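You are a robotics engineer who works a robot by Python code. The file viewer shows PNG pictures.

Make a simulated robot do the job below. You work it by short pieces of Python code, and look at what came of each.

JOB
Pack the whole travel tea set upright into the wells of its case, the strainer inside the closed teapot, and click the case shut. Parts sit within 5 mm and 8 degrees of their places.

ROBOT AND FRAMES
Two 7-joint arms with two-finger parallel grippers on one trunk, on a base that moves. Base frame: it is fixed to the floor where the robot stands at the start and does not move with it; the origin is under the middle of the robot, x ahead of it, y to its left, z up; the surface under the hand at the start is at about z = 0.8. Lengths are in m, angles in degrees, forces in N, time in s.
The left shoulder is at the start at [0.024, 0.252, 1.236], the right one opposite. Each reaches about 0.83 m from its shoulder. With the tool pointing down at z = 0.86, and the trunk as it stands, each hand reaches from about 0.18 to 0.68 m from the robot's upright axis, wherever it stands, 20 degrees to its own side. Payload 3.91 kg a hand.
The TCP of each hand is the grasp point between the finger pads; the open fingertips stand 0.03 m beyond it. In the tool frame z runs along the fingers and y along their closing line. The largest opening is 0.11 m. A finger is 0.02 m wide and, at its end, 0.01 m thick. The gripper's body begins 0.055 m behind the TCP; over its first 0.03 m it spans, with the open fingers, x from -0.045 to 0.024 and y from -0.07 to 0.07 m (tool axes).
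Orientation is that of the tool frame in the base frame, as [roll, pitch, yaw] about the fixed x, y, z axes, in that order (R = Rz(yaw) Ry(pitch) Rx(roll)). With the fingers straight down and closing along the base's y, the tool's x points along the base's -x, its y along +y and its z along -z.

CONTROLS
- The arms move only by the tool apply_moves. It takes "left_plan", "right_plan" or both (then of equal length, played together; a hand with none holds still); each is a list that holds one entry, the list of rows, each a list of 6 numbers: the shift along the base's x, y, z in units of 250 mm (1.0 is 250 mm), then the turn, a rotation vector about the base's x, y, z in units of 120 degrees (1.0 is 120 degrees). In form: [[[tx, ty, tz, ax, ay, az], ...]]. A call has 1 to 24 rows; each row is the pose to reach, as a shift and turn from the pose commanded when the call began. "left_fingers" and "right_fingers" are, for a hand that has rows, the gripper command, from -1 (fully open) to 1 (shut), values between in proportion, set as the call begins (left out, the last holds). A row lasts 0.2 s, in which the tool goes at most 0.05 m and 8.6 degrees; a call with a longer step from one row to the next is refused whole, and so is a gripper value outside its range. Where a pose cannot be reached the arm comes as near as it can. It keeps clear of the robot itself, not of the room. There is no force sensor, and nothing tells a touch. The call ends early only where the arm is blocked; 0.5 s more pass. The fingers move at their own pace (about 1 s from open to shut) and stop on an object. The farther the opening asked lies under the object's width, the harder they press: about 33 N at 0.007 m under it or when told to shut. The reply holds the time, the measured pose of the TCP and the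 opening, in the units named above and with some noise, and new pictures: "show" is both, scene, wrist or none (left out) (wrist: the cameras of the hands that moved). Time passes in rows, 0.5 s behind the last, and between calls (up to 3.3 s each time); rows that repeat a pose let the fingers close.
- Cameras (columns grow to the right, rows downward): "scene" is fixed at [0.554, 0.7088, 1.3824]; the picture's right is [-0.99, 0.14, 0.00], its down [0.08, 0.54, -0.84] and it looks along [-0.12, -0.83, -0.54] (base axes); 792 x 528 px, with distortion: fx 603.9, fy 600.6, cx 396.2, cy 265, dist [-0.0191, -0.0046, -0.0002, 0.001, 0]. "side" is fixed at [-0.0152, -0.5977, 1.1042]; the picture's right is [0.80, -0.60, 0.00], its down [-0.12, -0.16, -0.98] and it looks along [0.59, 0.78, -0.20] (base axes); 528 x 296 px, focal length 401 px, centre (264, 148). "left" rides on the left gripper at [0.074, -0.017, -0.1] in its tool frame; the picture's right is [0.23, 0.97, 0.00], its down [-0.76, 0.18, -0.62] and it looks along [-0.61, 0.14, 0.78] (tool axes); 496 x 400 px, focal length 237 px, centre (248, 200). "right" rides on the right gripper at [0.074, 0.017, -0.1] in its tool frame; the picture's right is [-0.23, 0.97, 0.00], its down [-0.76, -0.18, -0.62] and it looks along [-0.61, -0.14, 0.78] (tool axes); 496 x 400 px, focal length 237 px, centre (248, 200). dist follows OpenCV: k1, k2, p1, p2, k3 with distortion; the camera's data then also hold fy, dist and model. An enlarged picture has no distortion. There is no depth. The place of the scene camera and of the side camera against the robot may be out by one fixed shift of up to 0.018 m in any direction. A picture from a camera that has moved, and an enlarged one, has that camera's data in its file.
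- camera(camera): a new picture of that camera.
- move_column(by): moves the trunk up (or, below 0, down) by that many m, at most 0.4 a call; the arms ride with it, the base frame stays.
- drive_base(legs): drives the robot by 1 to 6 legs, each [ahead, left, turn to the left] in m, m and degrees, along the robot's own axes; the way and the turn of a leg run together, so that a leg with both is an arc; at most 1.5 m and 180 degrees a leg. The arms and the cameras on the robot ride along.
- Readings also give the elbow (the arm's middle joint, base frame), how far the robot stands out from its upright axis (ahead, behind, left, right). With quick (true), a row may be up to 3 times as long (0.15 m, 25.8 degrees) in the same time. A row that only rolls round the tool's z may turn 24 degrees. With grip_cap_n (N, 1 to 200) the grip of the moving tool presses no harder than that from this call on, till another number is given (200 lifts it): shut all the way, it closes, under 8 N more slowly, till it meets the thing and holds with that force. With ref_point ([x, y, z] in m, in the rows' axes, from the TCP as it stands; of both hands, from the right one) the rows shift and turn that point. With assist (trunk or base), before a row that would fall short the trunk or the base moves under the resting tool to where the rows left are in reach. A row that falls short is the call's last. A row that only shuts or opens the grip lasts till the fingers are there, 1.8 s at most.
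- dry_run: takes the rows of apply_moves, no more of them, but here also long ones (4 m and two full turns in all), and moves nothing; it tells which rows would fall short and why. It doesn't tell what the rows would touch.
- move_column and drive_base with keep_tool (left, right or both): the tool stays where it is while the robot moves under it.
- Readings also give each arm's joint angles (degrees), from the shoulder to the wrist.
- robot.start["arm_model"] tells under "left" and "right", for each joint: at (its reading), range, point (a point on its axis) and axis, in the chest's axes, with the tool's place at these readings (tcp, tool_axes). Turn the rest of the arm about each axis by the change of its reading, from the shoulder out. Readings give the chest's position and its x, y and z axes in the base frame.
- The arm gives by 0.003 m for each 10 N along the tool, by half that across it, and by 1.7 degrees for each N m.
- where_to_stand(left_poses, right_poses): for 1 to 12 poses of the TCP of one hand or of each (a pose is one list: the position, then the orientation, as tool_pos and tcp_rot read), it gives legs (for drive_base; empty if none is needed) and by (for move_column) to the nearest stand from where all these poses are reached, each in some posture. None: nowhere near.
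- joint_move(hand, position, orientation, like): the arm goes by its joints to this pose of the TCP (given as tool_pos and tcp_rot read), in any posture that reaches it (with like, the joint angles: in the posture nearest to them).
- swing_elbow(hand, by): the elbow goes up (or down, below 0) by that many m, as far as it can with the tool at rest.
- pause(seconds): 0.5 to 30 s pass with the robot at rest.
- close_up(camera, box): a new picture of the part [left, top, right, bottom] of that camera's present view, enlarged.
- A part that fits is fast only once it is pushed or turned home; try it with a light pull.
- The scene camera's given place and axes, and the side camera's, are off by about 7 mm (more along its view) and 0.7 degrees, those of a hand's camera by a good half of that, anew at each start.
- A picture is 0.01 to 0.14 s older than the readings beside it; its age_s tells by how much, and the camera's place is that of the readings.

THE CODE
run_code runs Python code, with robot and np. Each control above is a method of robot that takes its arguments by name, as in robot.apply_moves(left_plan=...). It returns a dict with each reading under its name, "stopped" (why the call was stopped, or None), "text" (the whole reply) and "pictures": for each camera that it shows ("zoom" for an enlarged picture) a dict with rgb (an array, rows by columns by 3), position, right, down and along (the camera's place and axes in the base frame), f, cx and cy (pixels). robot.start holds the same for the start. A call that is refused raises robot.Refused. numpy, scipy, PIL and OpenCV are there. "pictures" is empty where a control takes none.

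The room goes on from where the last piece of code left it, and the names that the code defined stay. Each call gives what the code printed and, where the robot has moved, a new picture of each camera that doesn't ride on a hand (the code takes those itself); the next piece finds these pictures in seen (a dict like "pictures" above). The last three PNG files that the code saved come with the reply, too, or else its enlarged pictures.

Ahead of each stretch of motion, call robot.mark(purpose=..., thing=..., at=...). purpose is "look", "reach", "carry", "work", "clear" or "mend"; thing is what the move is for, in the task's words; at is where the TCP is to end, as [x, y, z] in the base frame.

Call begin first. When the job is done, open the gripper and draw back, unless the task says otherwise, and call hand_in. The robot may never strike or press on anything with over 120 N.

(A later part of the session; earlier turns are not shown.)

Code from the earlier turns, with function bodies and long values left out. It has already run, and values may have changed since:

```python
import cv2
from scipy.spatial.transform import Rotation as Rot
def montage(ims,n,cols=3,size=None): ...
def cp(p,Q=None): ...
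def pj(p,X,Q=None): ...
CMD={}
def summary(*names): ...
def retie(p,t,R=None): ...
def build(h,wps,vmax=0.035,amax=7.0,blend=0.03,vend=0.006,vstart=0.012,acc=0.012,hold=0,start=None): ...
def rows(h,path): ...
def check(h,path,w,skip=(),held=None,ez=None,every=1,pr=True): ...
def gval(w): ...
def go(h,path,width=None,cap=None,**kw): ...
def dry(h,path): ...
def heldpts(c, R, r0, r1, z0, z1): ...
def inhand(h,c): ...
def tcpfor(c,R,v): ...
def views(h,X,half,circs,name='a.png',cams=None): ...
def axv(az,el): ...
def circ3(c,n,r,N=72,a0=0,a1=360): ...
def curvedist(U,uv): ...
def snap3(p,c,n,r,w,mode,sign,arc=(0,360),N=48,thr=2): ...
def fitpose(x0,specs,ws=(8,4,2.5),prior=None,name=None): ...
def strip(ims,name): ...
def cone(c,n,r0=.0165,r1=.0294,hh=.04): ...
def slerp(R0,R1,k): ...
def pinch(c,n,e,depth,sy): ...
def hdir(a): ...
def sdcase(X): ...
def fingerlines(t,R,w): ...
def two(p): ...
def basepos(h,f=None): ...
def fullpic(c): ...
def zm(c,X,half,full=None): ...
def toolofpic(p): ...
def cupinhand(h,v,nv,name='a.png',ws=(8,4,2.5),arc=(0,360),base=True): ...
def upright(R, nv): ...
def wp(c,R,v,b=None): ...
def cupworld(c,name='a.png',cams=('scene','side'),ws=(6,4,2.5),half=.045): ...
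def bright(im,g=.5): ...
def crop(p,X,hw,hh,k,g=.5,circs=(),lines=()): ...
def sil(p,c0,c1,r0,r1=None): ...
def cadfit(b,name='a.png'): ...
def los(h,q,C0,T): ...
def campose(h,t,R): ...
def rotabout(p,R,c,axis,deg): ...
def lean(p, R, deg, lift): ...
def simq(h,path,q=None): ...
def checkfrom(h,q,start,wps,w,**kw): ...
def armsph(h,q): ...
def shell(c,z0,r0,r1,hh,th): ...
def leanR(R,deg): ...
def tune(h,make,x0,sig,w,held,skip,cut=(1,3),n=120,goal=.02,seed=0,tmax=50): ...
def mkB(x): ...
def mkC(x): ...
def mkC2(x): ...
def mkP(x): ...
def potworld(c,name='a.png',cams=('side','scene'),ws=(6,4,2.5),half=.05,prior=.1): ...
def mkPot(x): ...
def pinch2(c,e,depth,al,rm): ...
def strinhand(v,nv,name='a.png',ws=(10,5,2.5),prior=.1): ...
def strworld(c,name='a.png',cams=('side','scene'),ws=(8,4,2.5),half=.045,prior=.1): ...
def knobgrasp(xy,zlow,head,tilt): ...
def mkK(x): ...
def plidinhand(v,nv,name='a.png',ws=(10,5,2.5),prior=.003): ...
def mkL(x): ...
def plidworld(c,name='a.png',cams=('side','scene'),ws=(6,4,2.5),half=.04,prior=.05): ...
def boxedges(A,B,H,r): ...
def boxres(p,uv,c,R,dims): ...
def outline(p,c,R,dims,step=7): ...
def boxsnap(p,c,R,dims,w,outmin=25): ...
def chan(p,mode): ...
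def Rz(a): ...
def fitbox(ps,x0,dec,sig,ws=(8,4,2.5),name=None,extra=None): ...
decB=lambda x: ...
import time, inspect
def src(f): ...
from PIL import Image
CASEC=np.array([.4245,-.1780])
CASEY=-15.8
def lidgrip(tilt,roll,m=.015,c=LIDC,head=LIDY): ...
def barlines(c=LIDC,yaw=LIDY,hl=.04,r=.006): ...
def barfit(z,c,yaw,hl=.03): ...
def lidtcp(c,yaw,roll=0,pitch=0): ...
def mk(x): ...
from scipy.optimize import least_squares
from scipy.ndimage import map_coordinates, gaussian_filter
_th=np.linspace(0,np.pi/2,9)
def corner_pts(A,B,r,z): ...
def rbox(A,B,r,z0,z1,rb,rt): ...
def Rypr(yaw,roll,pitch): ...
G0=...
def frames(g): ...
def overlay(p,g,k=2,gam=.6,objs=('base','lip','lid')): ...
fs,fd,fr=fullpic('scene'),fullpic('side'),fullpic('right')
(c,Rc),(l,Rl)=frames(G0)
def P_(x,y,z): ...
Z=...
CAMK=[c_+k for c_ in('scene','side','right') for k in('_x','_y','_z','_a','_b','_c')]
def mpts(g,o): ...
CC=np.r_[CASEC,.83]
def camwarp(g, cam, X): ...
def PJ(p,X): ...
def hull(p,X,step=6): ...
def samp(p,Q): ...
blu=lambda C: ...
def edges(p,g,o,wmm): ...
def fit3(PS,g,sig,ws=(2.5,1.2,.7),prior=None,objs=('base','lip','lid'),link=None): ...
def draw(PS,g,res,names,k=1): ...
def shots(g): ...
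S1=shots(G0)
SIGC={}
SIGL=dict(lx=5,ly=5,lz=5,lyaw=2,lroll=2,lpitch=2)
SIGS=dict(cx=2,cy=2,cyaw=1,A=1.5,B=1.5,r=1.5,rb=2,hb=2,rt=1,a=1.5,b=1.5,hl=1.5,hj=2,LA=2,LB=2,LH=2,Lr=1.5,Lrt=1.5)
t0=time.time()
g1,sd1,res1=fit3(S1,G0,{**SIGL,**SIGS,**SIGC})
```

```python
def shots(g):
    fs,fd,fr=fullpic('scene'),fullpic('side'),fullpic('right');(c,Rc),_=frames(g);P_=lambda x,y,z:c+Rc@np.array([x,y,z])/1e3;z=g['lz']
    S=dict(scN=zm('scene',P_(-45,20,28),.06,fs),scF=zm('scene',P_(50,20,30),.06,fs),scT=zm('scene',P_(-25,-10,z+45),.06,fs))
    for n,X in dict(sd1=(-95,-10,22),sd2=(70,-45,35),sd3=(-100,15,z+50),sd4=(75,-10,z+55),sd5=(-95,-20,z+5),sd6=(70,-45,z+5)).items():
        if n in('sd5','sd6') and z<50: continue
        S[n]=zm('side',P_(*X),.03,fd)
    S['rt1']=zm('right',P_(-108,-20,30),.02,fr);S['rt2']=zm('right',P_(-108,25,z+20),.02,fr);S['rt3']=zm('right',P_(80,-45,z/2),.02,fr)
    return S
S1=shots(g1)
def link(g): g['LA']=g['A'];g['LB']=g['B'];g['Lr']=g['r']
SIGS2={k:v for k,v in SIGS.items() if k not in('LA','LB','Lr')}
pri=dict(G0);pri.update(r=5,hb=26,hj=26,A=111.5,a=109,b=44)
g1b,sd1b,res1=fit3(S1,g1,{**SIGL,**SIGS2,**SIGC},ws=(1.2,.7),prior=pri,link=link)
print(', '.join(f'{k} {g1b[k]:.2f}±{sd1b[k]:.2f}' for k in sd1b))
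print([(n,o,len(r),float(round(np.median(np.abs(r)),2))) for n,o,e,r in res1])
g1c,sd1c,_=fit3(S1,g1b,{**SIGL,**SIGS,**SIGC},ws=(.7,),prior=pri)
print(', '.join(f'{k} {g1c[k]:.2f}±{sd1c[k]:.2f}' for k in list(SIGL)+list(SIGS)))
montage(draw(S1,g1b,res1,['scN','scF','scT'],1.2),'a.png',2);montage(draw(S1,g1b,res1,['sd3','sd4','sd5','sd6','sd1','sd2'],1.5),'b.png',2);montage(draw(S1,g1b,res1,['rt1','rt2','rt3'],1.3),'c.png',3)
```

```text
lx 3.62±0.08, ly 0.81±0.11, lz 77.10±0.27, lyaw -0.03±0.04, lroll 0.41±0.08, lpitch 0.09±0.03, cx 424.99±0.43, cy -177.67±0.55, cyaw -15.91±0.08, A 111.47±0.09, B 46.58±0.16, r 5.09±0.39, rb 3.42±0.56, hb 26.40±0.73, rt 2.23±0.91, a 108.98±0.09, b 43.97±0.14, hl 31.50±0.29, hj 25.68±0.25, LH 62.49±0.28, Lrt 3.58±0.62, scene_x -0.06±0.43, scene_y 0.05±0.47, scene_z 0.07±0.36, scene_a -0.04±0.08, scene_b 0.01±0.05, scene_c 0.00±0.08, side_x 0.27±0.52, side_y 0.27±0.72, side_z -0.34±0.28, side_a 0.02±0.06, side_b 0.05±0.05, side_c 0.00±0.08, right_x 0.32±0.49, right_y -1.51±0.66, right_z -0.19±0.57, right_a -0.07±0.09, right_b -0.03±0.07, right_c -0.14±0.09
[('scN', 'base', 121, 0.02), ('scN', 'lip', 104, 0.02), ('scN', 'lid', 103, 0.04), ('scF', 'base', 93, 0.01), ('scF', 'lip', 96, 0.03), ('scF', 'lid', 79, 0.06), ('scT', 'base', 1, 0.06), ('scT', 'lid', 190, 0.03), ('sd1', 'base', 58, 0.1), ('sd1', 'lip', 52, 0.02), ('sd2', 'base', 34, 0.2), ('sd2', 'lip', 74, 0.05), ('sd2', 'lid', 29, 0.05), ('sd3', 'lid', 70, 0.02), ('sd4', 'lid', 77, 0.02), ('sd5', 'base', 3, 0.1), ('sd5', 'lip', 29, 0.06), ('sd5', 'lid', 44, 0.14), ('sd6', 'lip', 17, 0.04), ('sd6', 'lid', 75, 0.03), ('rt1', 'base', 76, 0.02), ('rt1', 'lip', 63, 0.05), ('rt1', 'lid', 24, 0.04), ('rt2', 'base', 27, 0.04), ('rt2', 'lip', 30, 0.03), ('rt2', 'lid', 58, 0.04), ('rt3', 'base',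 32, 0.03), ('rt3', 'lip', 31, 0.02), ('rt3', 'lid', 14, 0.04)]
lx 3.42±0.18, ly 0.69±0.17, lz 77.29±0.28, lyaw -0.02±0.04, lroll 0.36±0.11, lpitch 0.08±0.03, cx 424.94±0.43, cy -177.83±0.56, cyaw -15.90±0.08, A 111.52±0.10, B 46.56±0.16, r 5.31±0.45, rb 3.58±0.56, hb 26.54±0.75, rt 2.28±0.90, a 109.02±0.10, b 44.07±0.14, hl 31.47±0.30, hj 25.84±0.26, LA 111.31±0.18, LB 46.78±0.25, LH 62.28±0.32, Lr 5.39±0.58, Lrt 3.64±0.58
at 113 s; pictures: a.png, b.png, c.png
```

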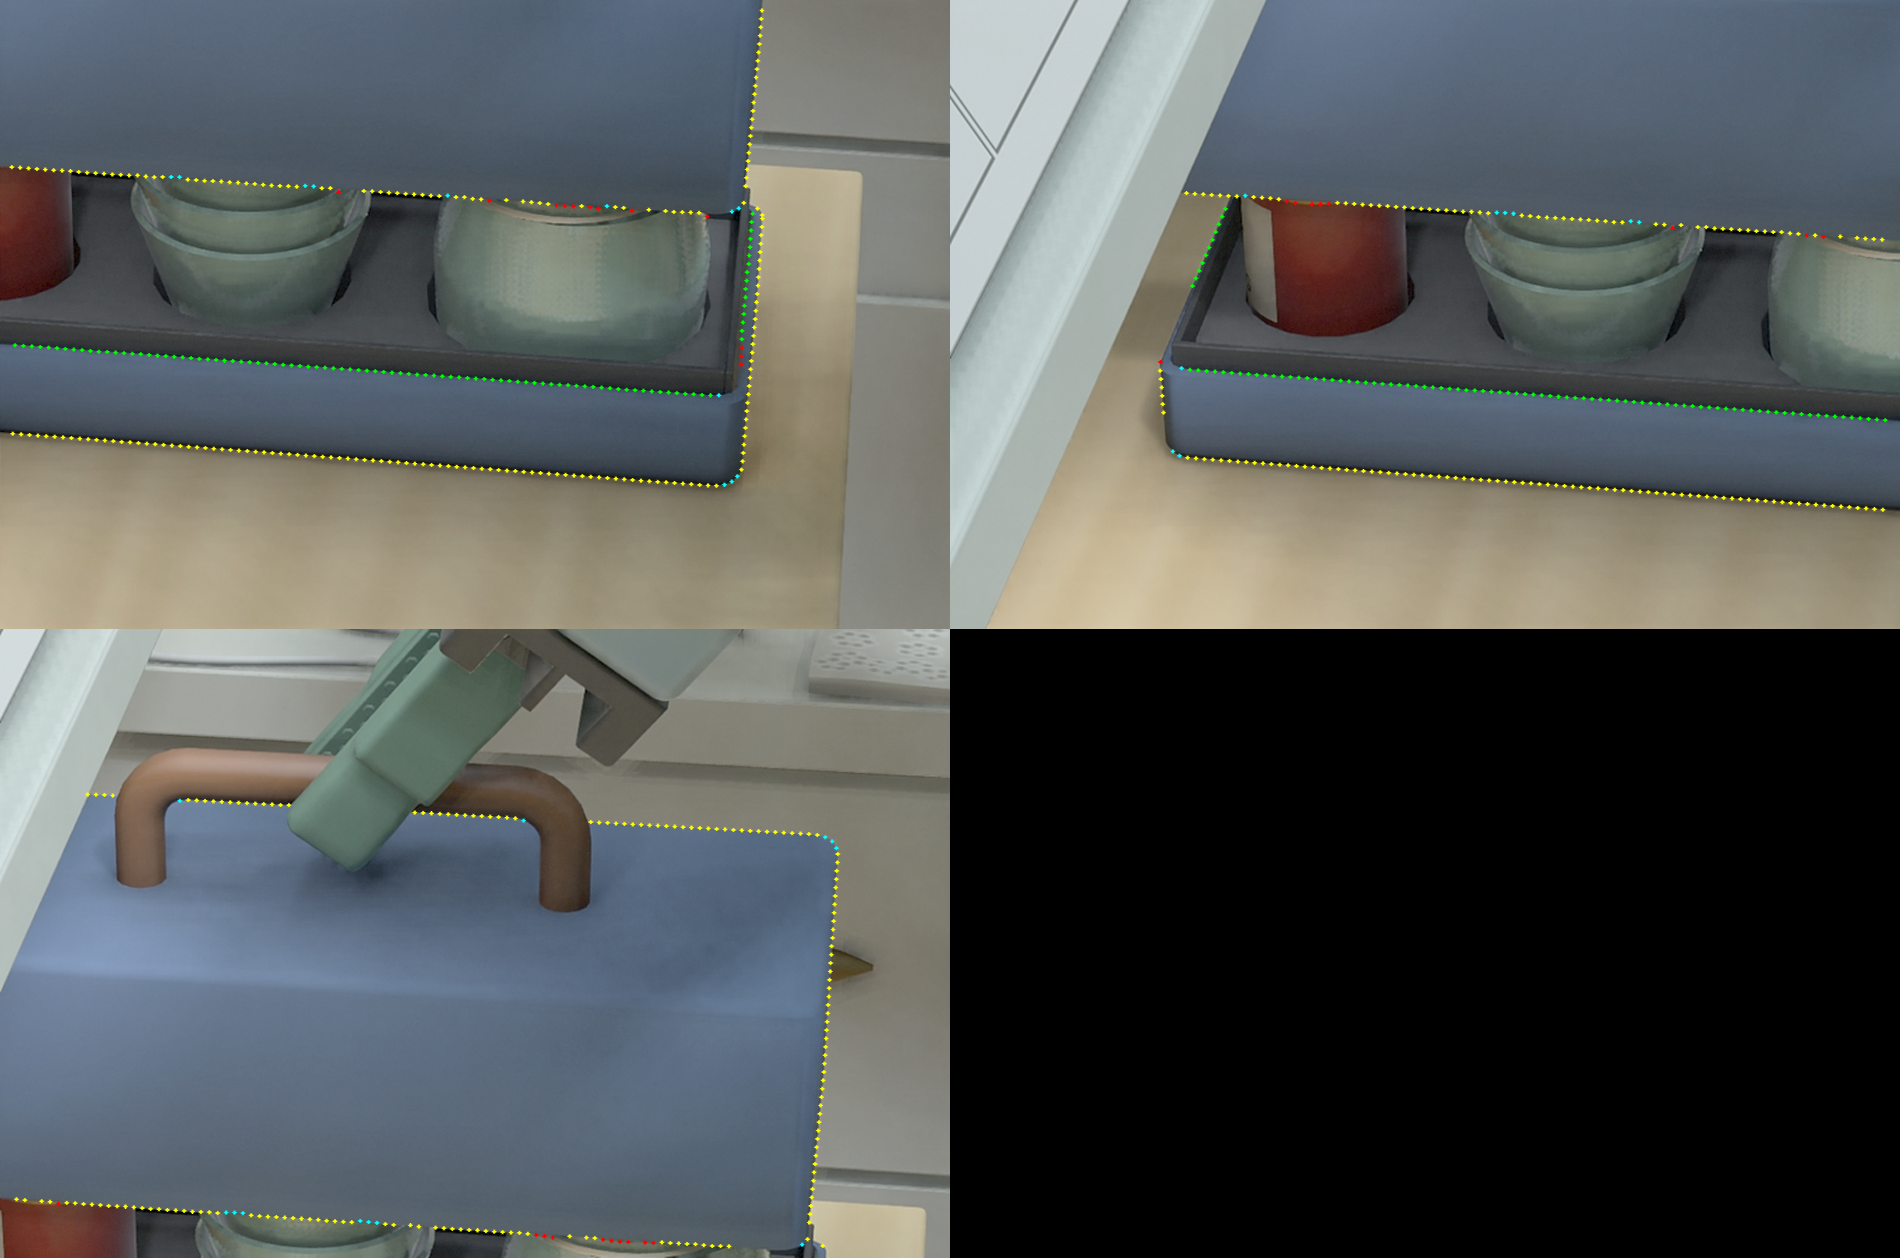

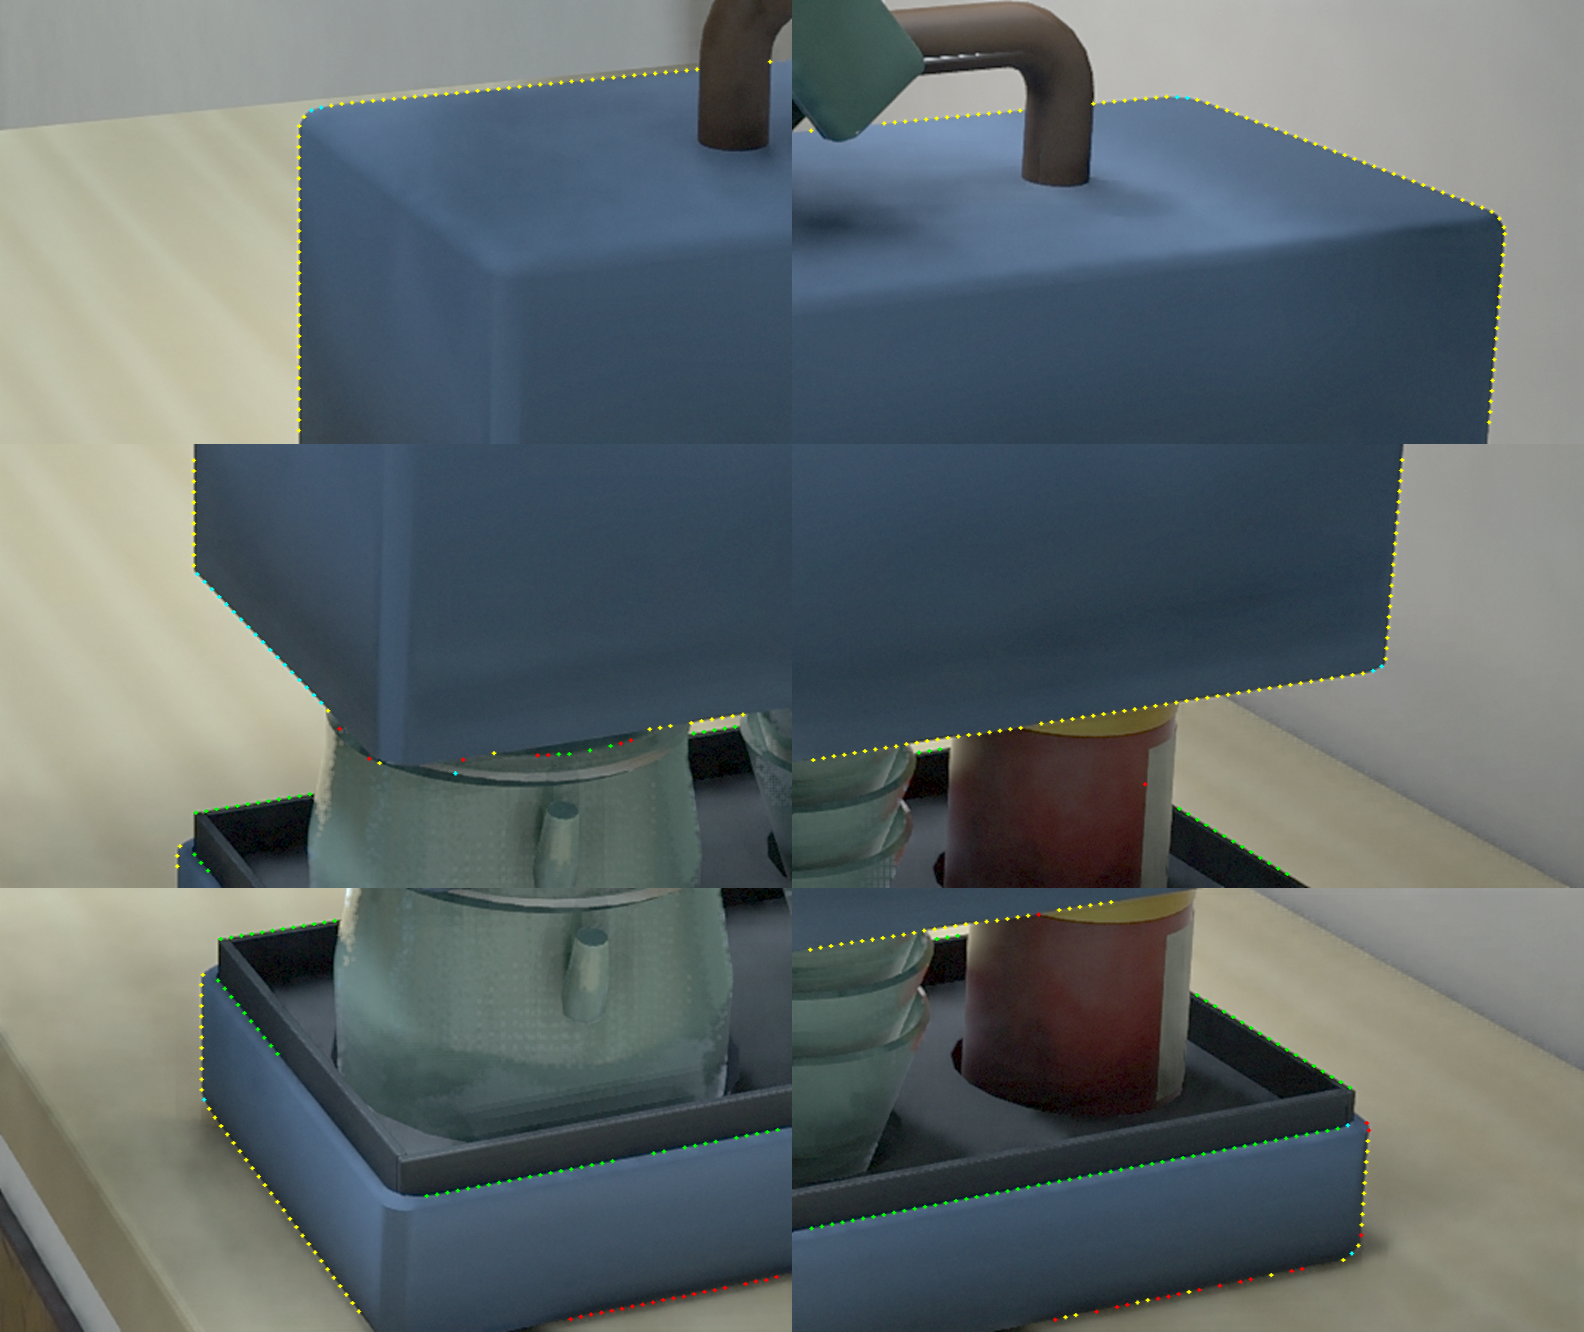

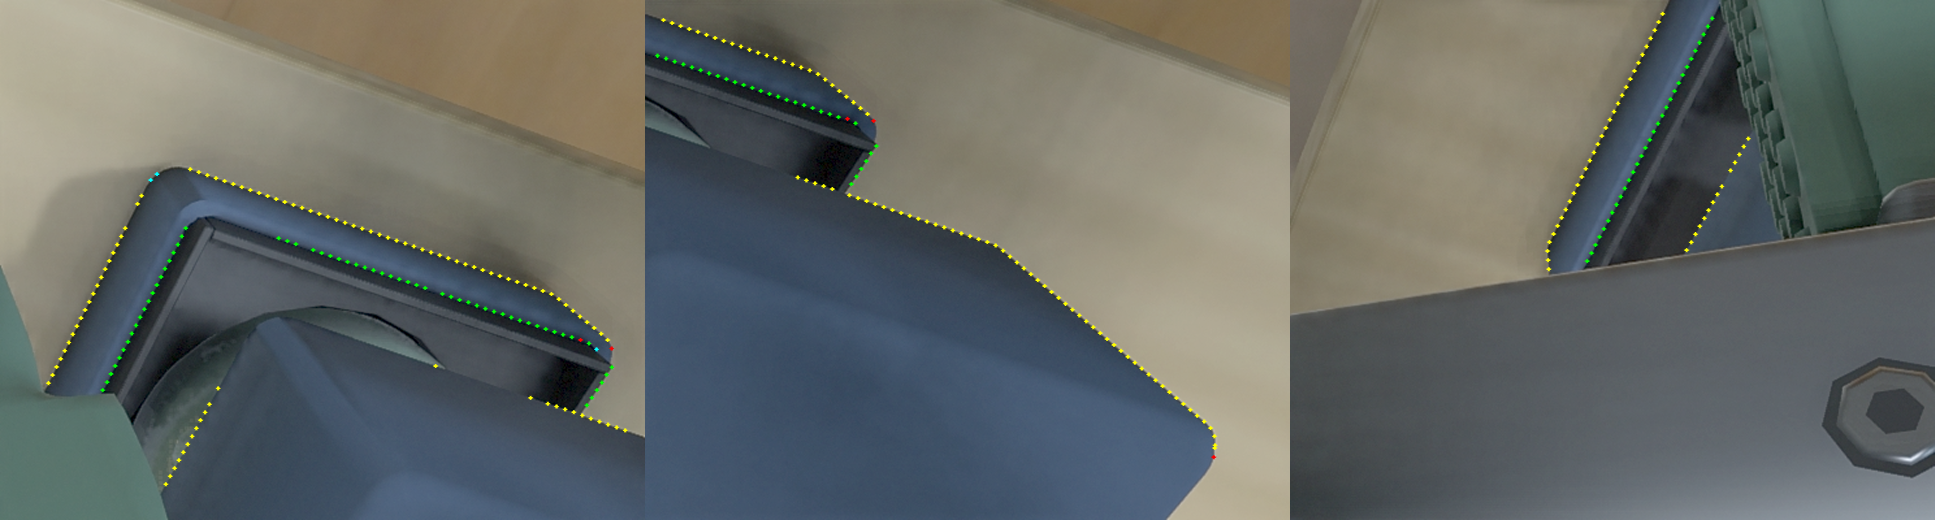

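```python
def lidgoal(g,cmd=None,**kw):
    p,R=cmd or CMD['left'];t=dict(g);t.update(lx=0,ly=0,lyaw=0,lroll=0,lpitch=0);t.update(kw)
    l,Rl=frames(g)[1];l2,Rl2=frames(t)[1];D=Rl2@Rl.T
    return l2+D@(p-l),D@R
gm=dict(g1b);gm.update(lx=3.55,ly=.78)
path=build('left',[lidgoal(gm,lz=60,lx=.5,ly=.1)+(.01,),lidgoal(gm,lz=34.5)],vmax=.011,vstart=.005,acc=.004,vend=.002)
check('left',path,.0112)
robot.mark(purpose='carry',thing='case lid',at=lidgoal(gm,lz=26)[0].round(4).tolist())
r=go('left',path)
g2=dict(g1b);g2.update(lx=0,ly=0,lyaw=0,lroll=0,lpitch=0,lz=34.5)
S2=shots(g2)
SIG2={**SIGL,'cx':.5,'cy':.5,'cyaw':.1,**{k:(v*.3 if not k.startswith('right') else v*.7) for k,v in SIGC.items()}}
g2,sd2,res2=fit3(S2,g2,SIG2,ws=(2,1.1,.6))
print(', '.join(f'{k} {g2[k]:.2f}±{sd2[k]:.2f}' for k in sd2))
print([(n,o,len(r),float(round(np.median(np.abs(r)),2))) for n,o,e,r in res2])
montage(draw(S2,g2,res2,['scN','scF'],1.2),'a.png',2);montage(draw(S2,g2,res2,['sd3','sd4','sd1','sd2'],1.8),'b.png',2);montage(draw(S2,g2,res2,['rt1','rt2','rt3'],1.3),'c.png',3)
```

```text
7 rows; margin 23; end q [ 101.    7. -114.  104. -141.   66.  -66.] elbow [0.374 0.161 1.212] 
   body/shelf 29@0, fing/knob 34@6, fing/cupA 36@6, body/poster 50@0, fing/pot 51@6, arm/shelf 53@0, body/other 58@0
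t 114.6 stopped None | err mm [ 0.9  0.2 -0.8] deg [0.1 0.1 0. ] w 0.0111 q [101.5, 6.6, -114.6, 103.7, -140.1, 65.6, -65.4] elbow [0.3769, 0.1607, 1.2156] chest z 1.241
lx -0.57±0.05, ly -0.71±0.06, lz 33.96±0.03, lyaw -0.01±0.03, lroll -0.12±0.05, lpitch -0.01±0.02, cx 424.93±0.14, cy -177.74±0.17, cyaw -15.92±0.04, scene_x -0.08±0.13, scene_y 0.07±0.14, scene_z 0.02±0.10, scene_a -0.04±0.03, scene_b 0.03±0.02, scene_c 0.00±0.03, side_x 0.33±0.15, side_y 0.16±0.18, side_z -0.44±0.07, side_a 0.01±0.03, side_b 0.05±0.02, side_c 0.00±0.03, right_x 0.14±0.18, right_y -1.73±0.23, right_z 0.91±0.41, right_a -0.16±0.19, right_b 0.15±0.09, right_c -0.11±0.05
[('scN', 'base', 100, 0.03), ('scN', 'lip', 85, 0.02), ('scN', 'lid', 113, 0.03), ('scF', 'base', 91, 0.02), ('scF', 'lip', 86, 0.02), ('scF', 'lid', 70, 0.02), ('scT', 'lip', 47, 0.02), ('scT', 'lid', 126, 0.02), ('sd1', 'base', 57, 0.03), ('sd1', 'lip', 62, 0.03), ('sd1', 'lid', 65, 0.03), ('sd2', 'base', 37, 0.02), ('sd2', 'lip', 54, 0.03), ('sd2', 'lid', 73, 0.02), ('sd3', 'lid', 71, 0.04), ('sd4', 'lid', 73, 0.06), ('rt1', 'base', 76, 0.03), ('rt1', 'lid', 3, 0.08), ('rt2', 'base', 40, 0.02), ('rt2', 'lid', 46, 0.04), ('rt3', 'base', 39, 0.02)]
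at 115 s; pictures: scene, side, a.png, b.png, c.png
```

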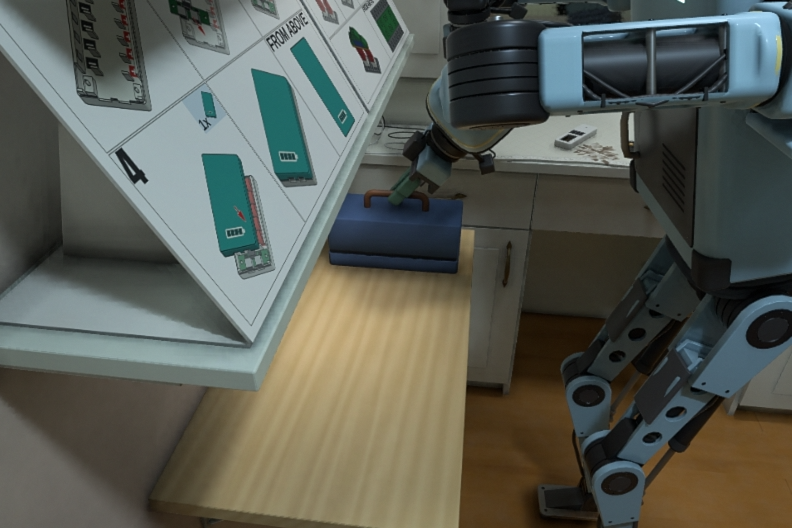

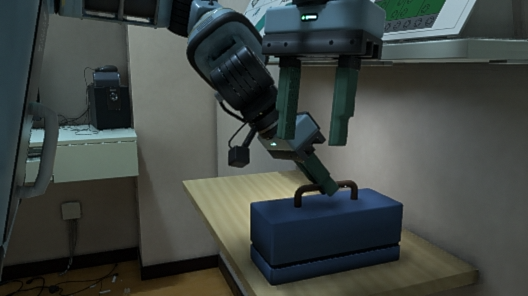

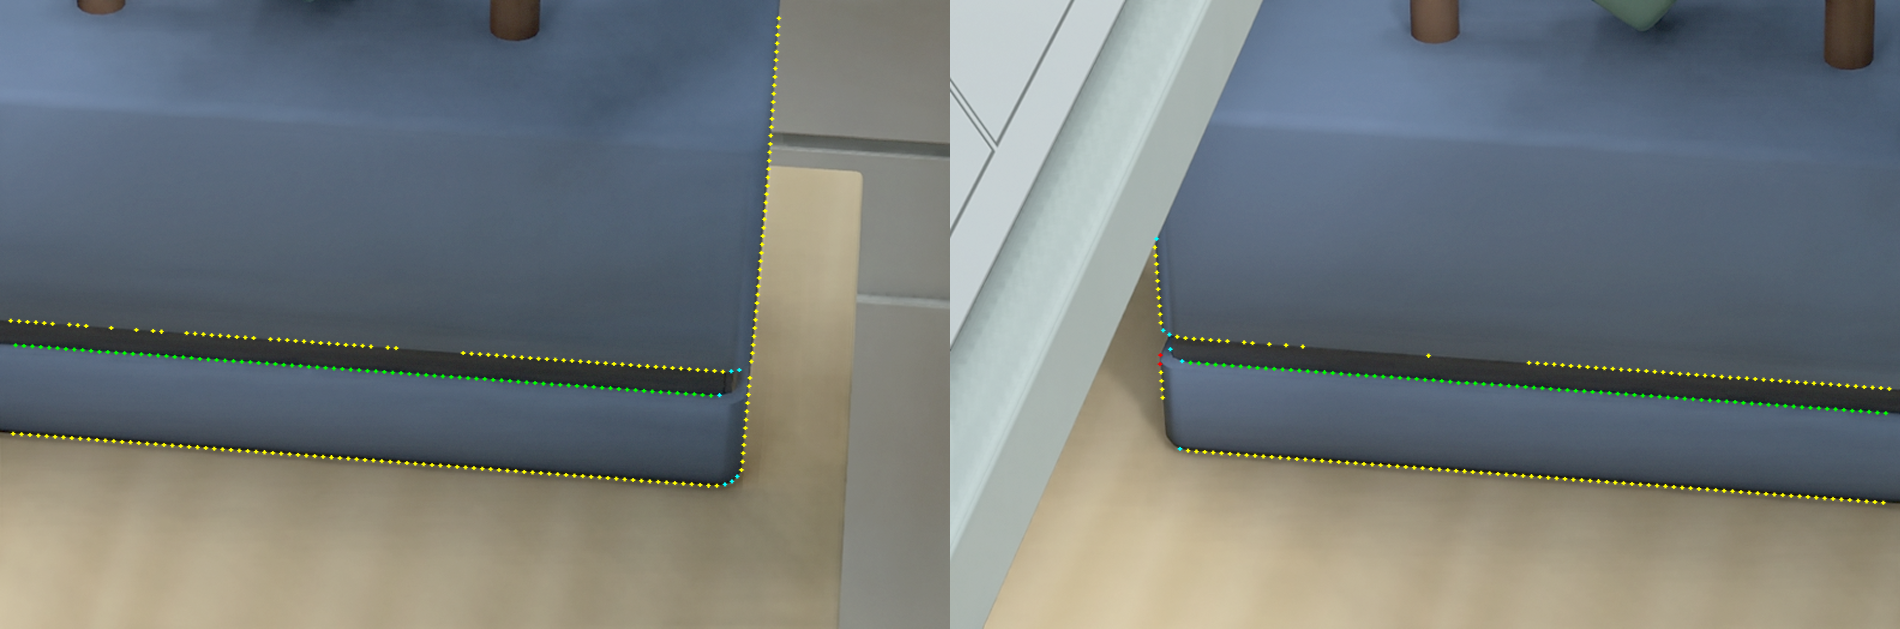

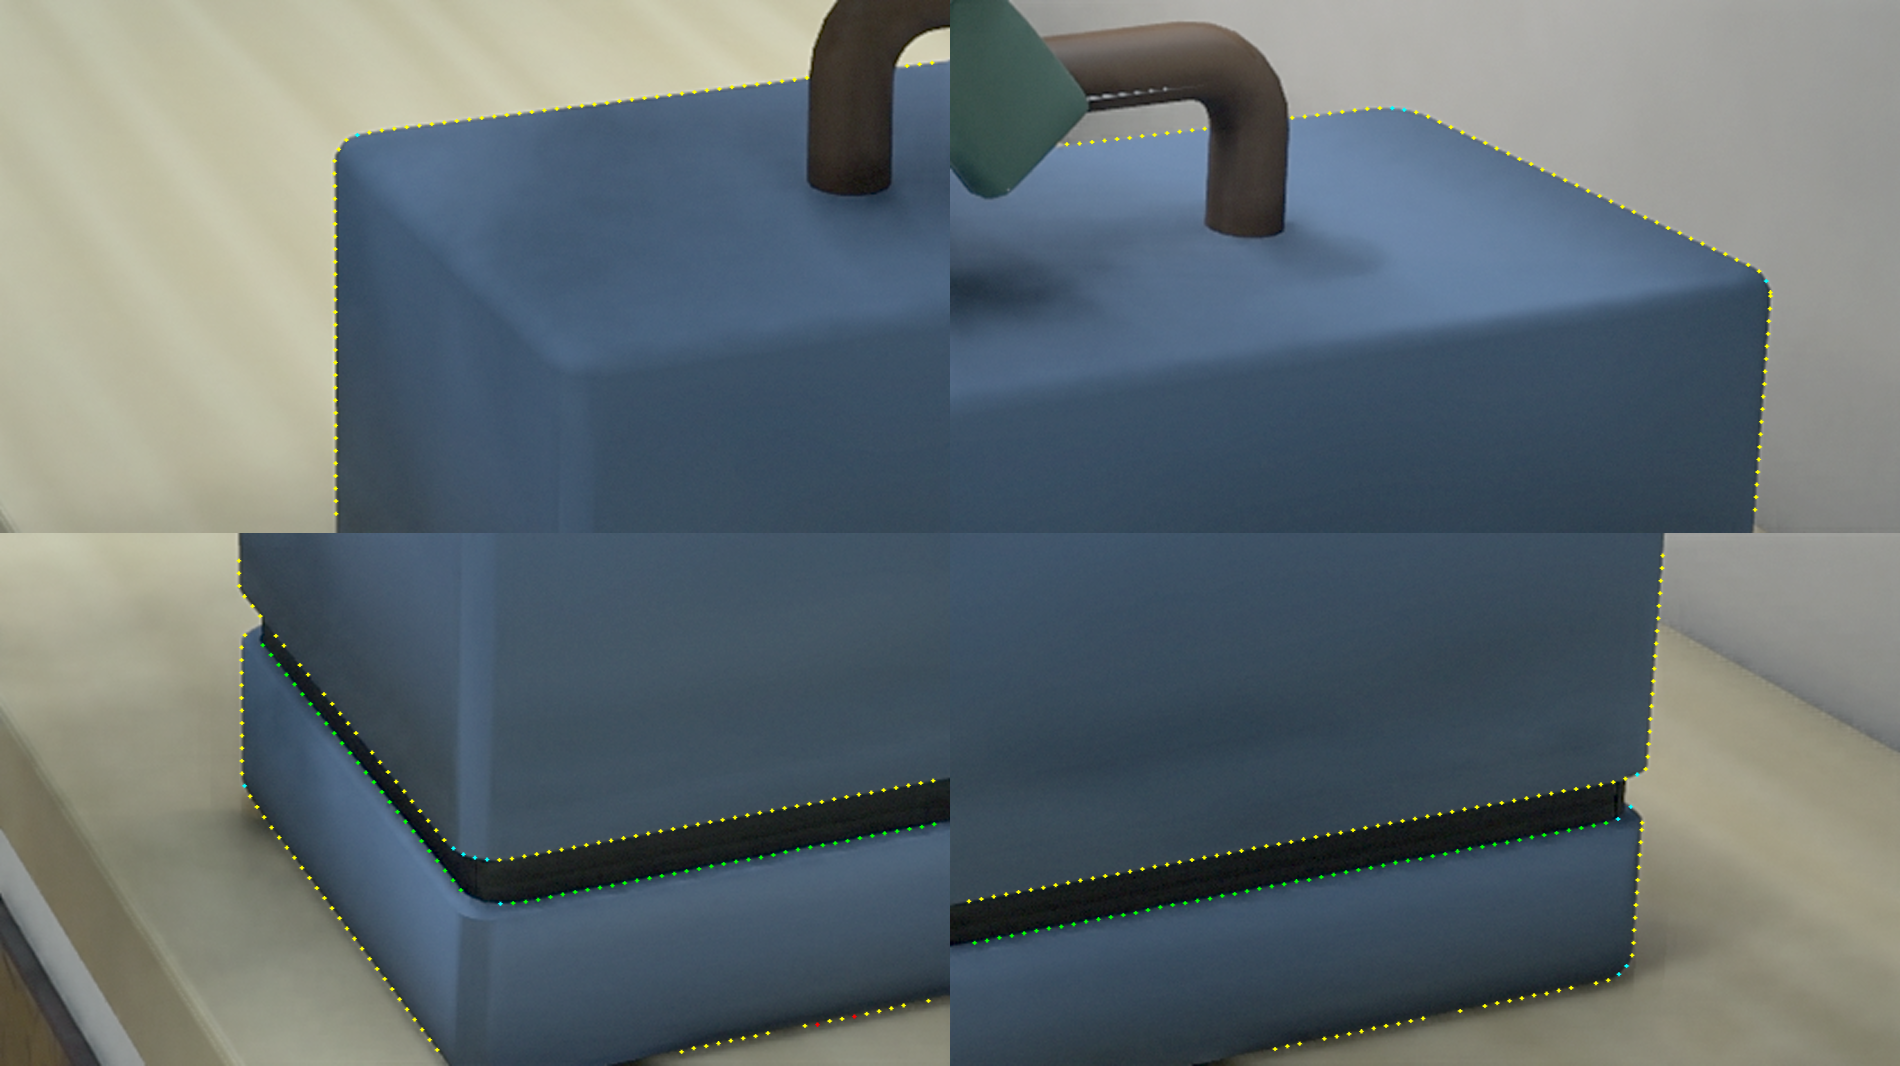

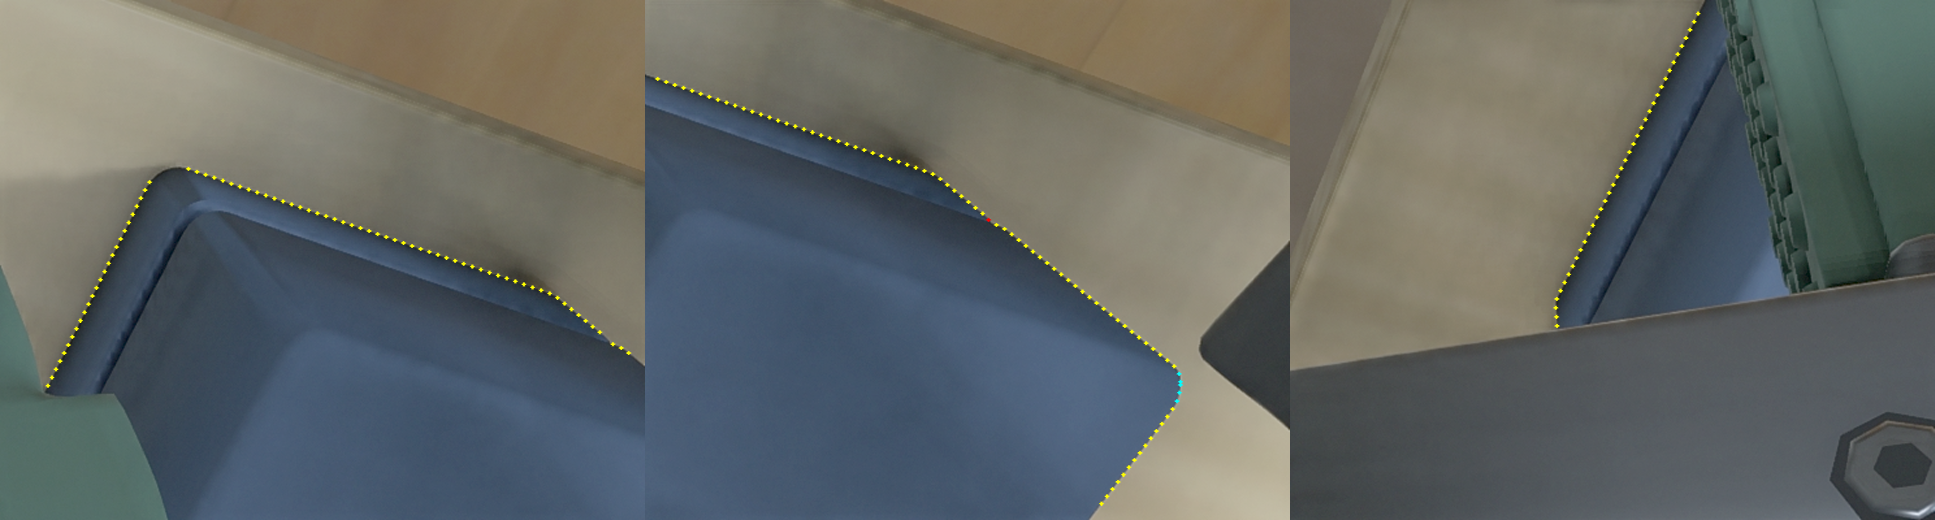

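```python
path=[lidgoal(g2,lz=z,lx=-.05,ly=-.08) for z in (33.2,32,30.5,28.8,27.2,25.8)]
robot.mark(purpose='carry',thing='case lid',at=path[-1][0].round(4).tolist())
r=go('left',path)
g3=dict(g2);g3.update(lx=0,ly=0,lyaw=0,lroll=0,lpitch=0,lz=27.5)
S3=shots(g3)
g3,sd3,res3=fit3(S3,g3,SIG2,ws=(3.5,1.8,1.,.6),objs=('base','lid'))
print(', '.join(f'{k} {g3[k]:.2f}±{sd3[k]:.2f}' for k in list(sd3)[:9]))
print([(n,o,len(r),float(round(np.median(np.abs(r)),2))) for n,o,e,r in res3])
montage(draw(S3,g3,res3,['scN','scF'],1.2),'a.png',2);montage(draw(S3,g3,res3,['sd3','sd4','sd1','sd2'],1.8),'b.png',2)
```

```text
t 115.9 stopped None | err mm [0.7 0.3 0.8] deg [ 0.1 -0.  -0. ] w 0.0111 q [100.7, 6.4, -115.1, 103.0, -140.9, 65.3, -65.3] elbow [0.3731, 0.159, 1.2103] chest z 1.241
lx -0.02±0.06, ly -0.24±0.08, lz 26.72±0.05, lyaw 0.01±0.06, lroll -0.06±0.10, lpitch -0.02±0.03, cx 424.89±0.14, cy -177.72±0.18, cyaw -15.90±0.04
[('scN', 'base', 97, 0.01), ('scN', 'lid', 46, 0.02), ('scF', 'base', 91, 0.01), ('scF', 'lid', 14, 0.08), ('scT', 'lid', 91, 0.03), ('sd1', 'base', 55, 0.02), ('sd1', 'lid', 7, 0.01), ('sd2', 'base', 38, 0.03), ('sd2', 'lid', 22, 0.02), ('sd3', 'lid', 70, 0.02), ('sd4', 'lid', 74, 0.04), ('rt1', 'base', 74, 0.03), ('rt1', 'lid', 5, 0.07), ('rt2', 'base', 40, 0.03), ('rt2', 'lid', 43, 0.03), ('rt3', 'base', 40, 0.02)]
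at 116 s; pictures: scene, side, a.png, b.png
```

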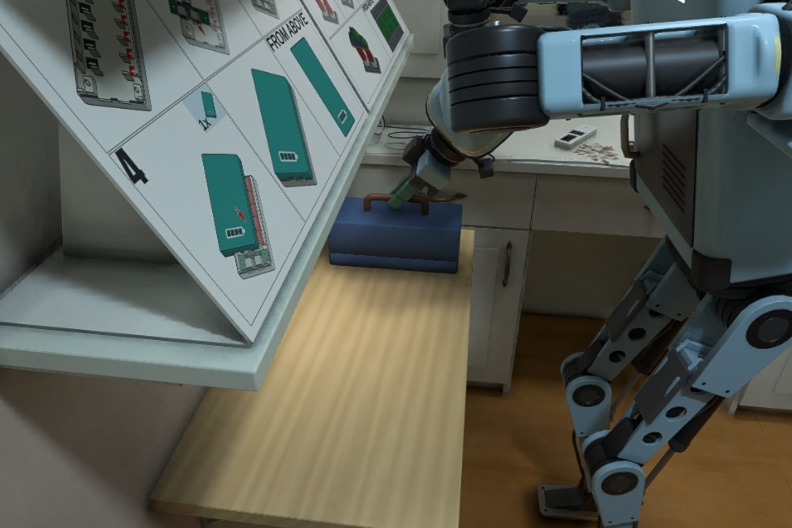

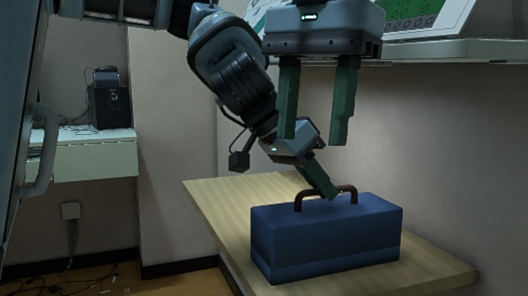

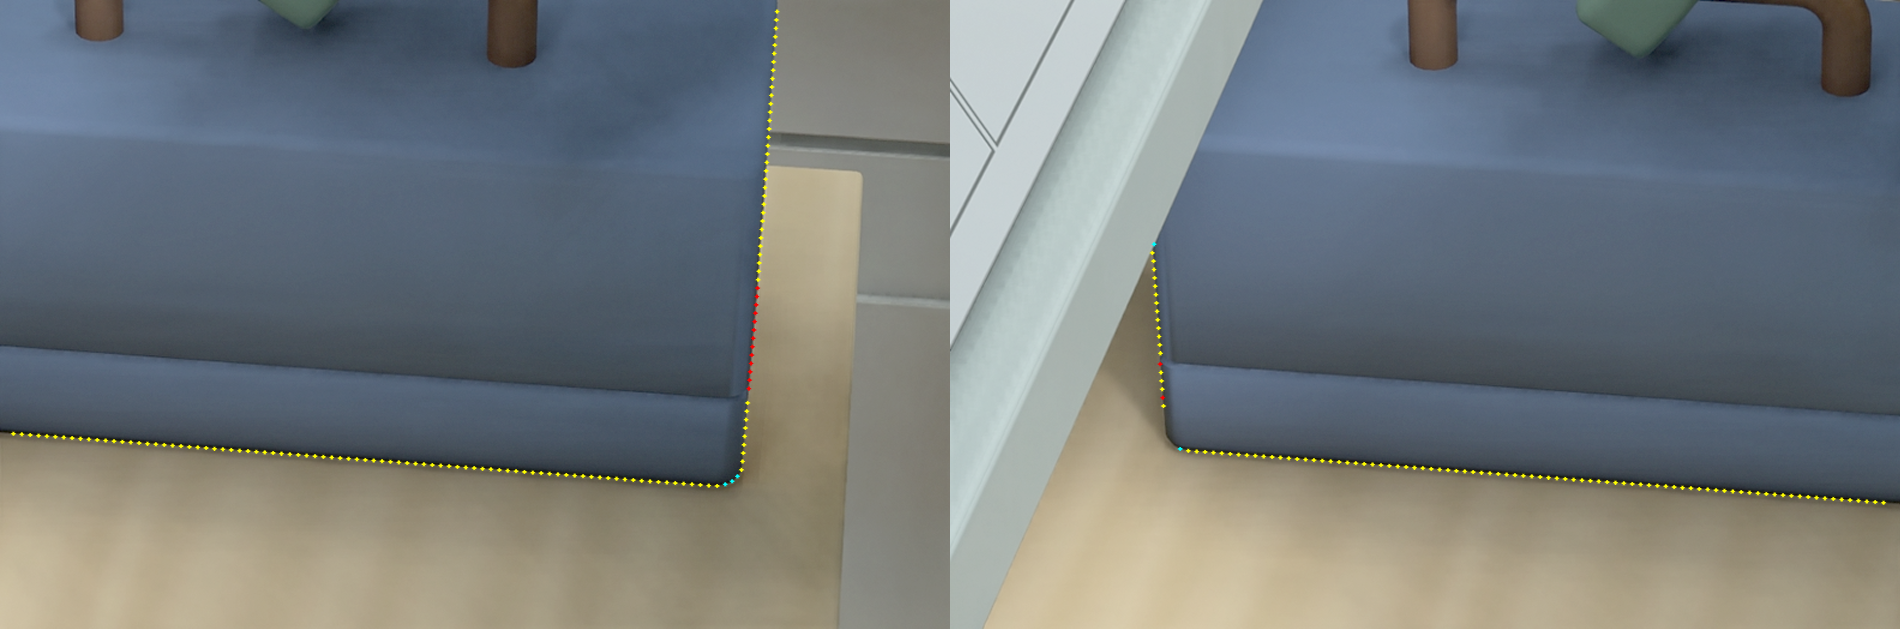

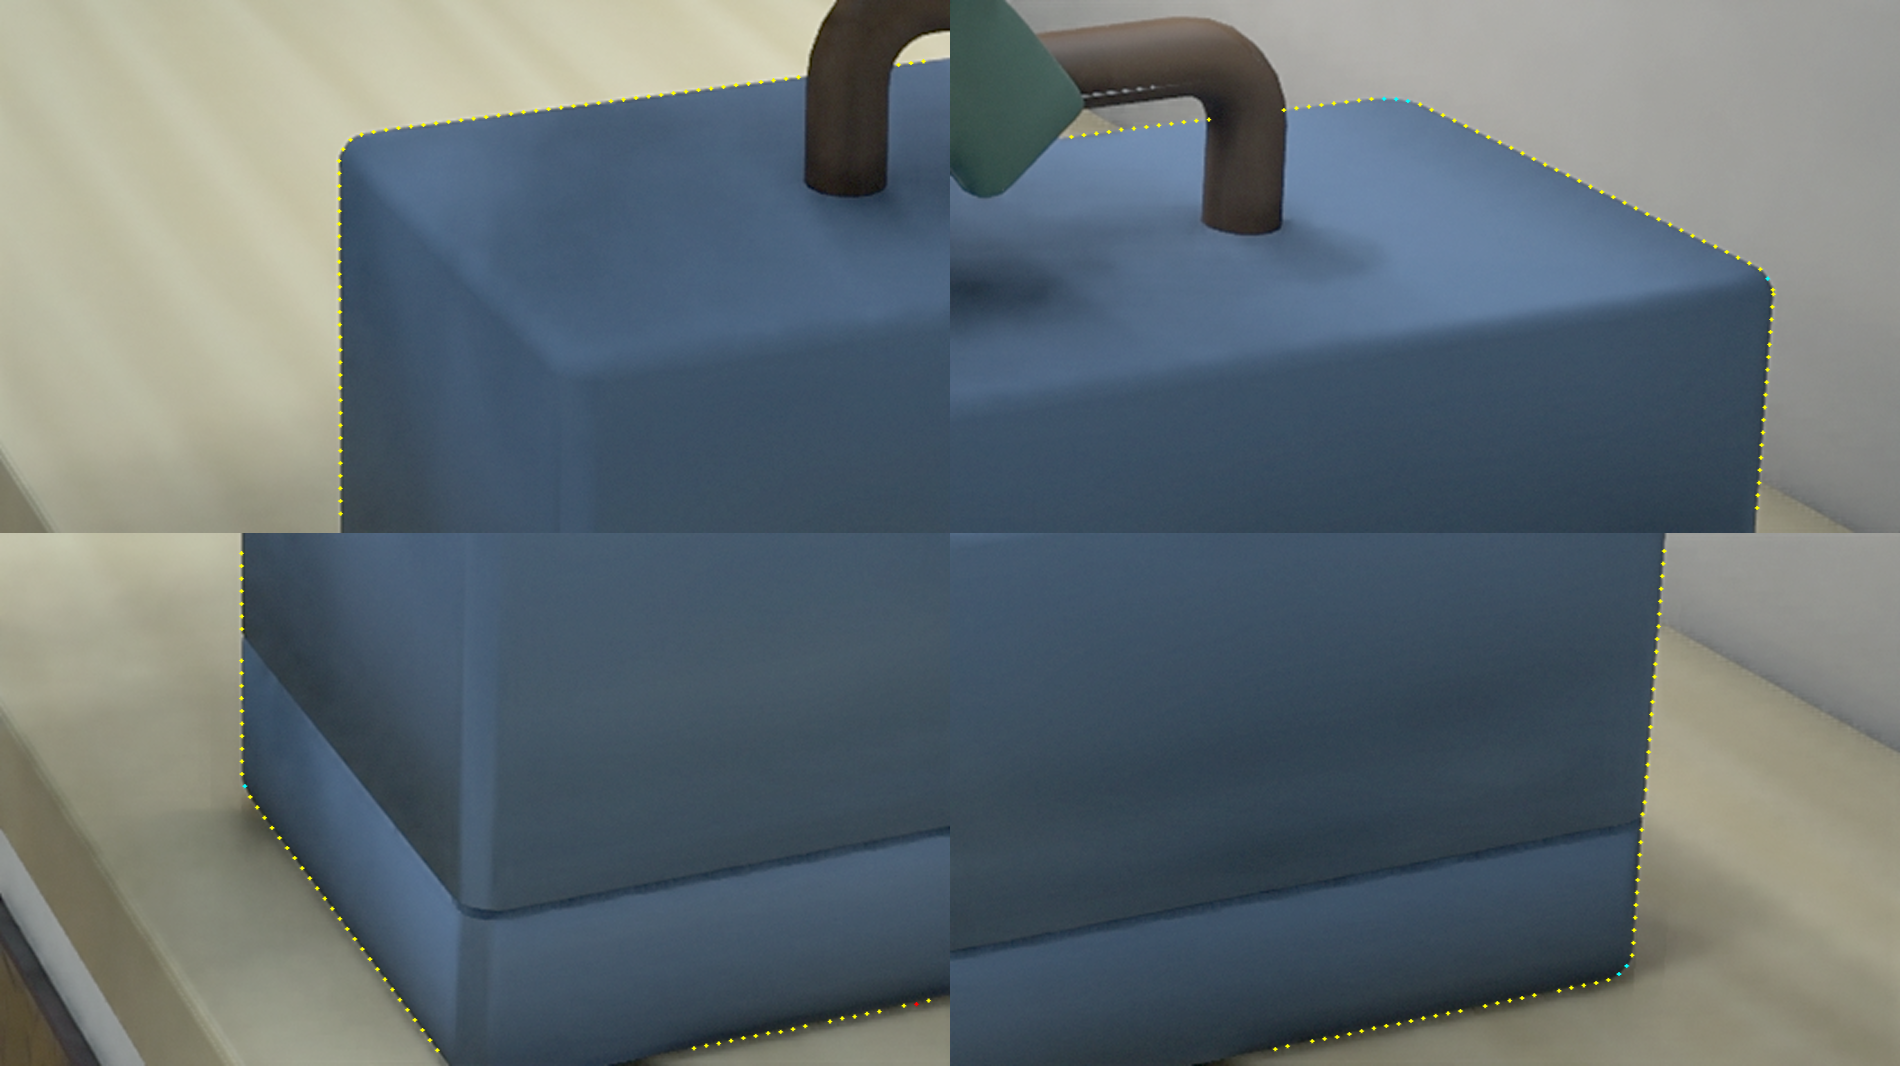

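```python
pN,RN=CMD['left'];zh=RN[:,2].copy();zh[2]=0;zh/=np.linalg.norm(zh)
def press(d): return (pN+np.array([0,0,-d])+.29*max(d-.001,0)*zh,RN)
path=[press(d) for d in(.002,.004,.0058,.007)]
robot.mark(purpose='work',thing='case lid',at=path[-1][0].round(4).tolist())
r=go('left',path)
g4=dict(g3);g4.update(lz=26)
S4=shots(g3)
SIG4={**SIG2,'cz':.5}
g4,sd4,res4=fit3(S4,g4,SIG4,ws=(1.8,1.,.6),objs=('base','lid'))
print(', '.join(f'{k} {g4[k]:.2f}±{sd4[k]:.2f}' for k in list(sd4)[:9]+['cz']))
montage(draw(S4,g4,res4,['scN','scF'],1.2),'a.png',2);montage(draw(S4,g4,res4,['sd3','sd4','sd1','sd2'],1.8),'b.png',2)
```

```text
t 116.9 stopped None | err mm [-0.7  1.1  7.8] deg [-0.1  0.   0.1] w 0.0111 q [100.6, 6.4, -115.1, 102.7, -141.0, 65.0, -65.4] elbow [0.3737, 0.1597, 1.2082] chest z 1.2402
lx 0.01±0.06, ly -0.19±0.08, lz 26.72±0.05, lyaw 0.01±0.06, lroll -0.04±0.10, lpitch -0.01±0.03, cx 424.92±0.14, cy -177.67±0.20, cyaw -15.90±0.04, cz 800.04±0.17
at 117 s; pictures: scene, side, a.png, b.png
```

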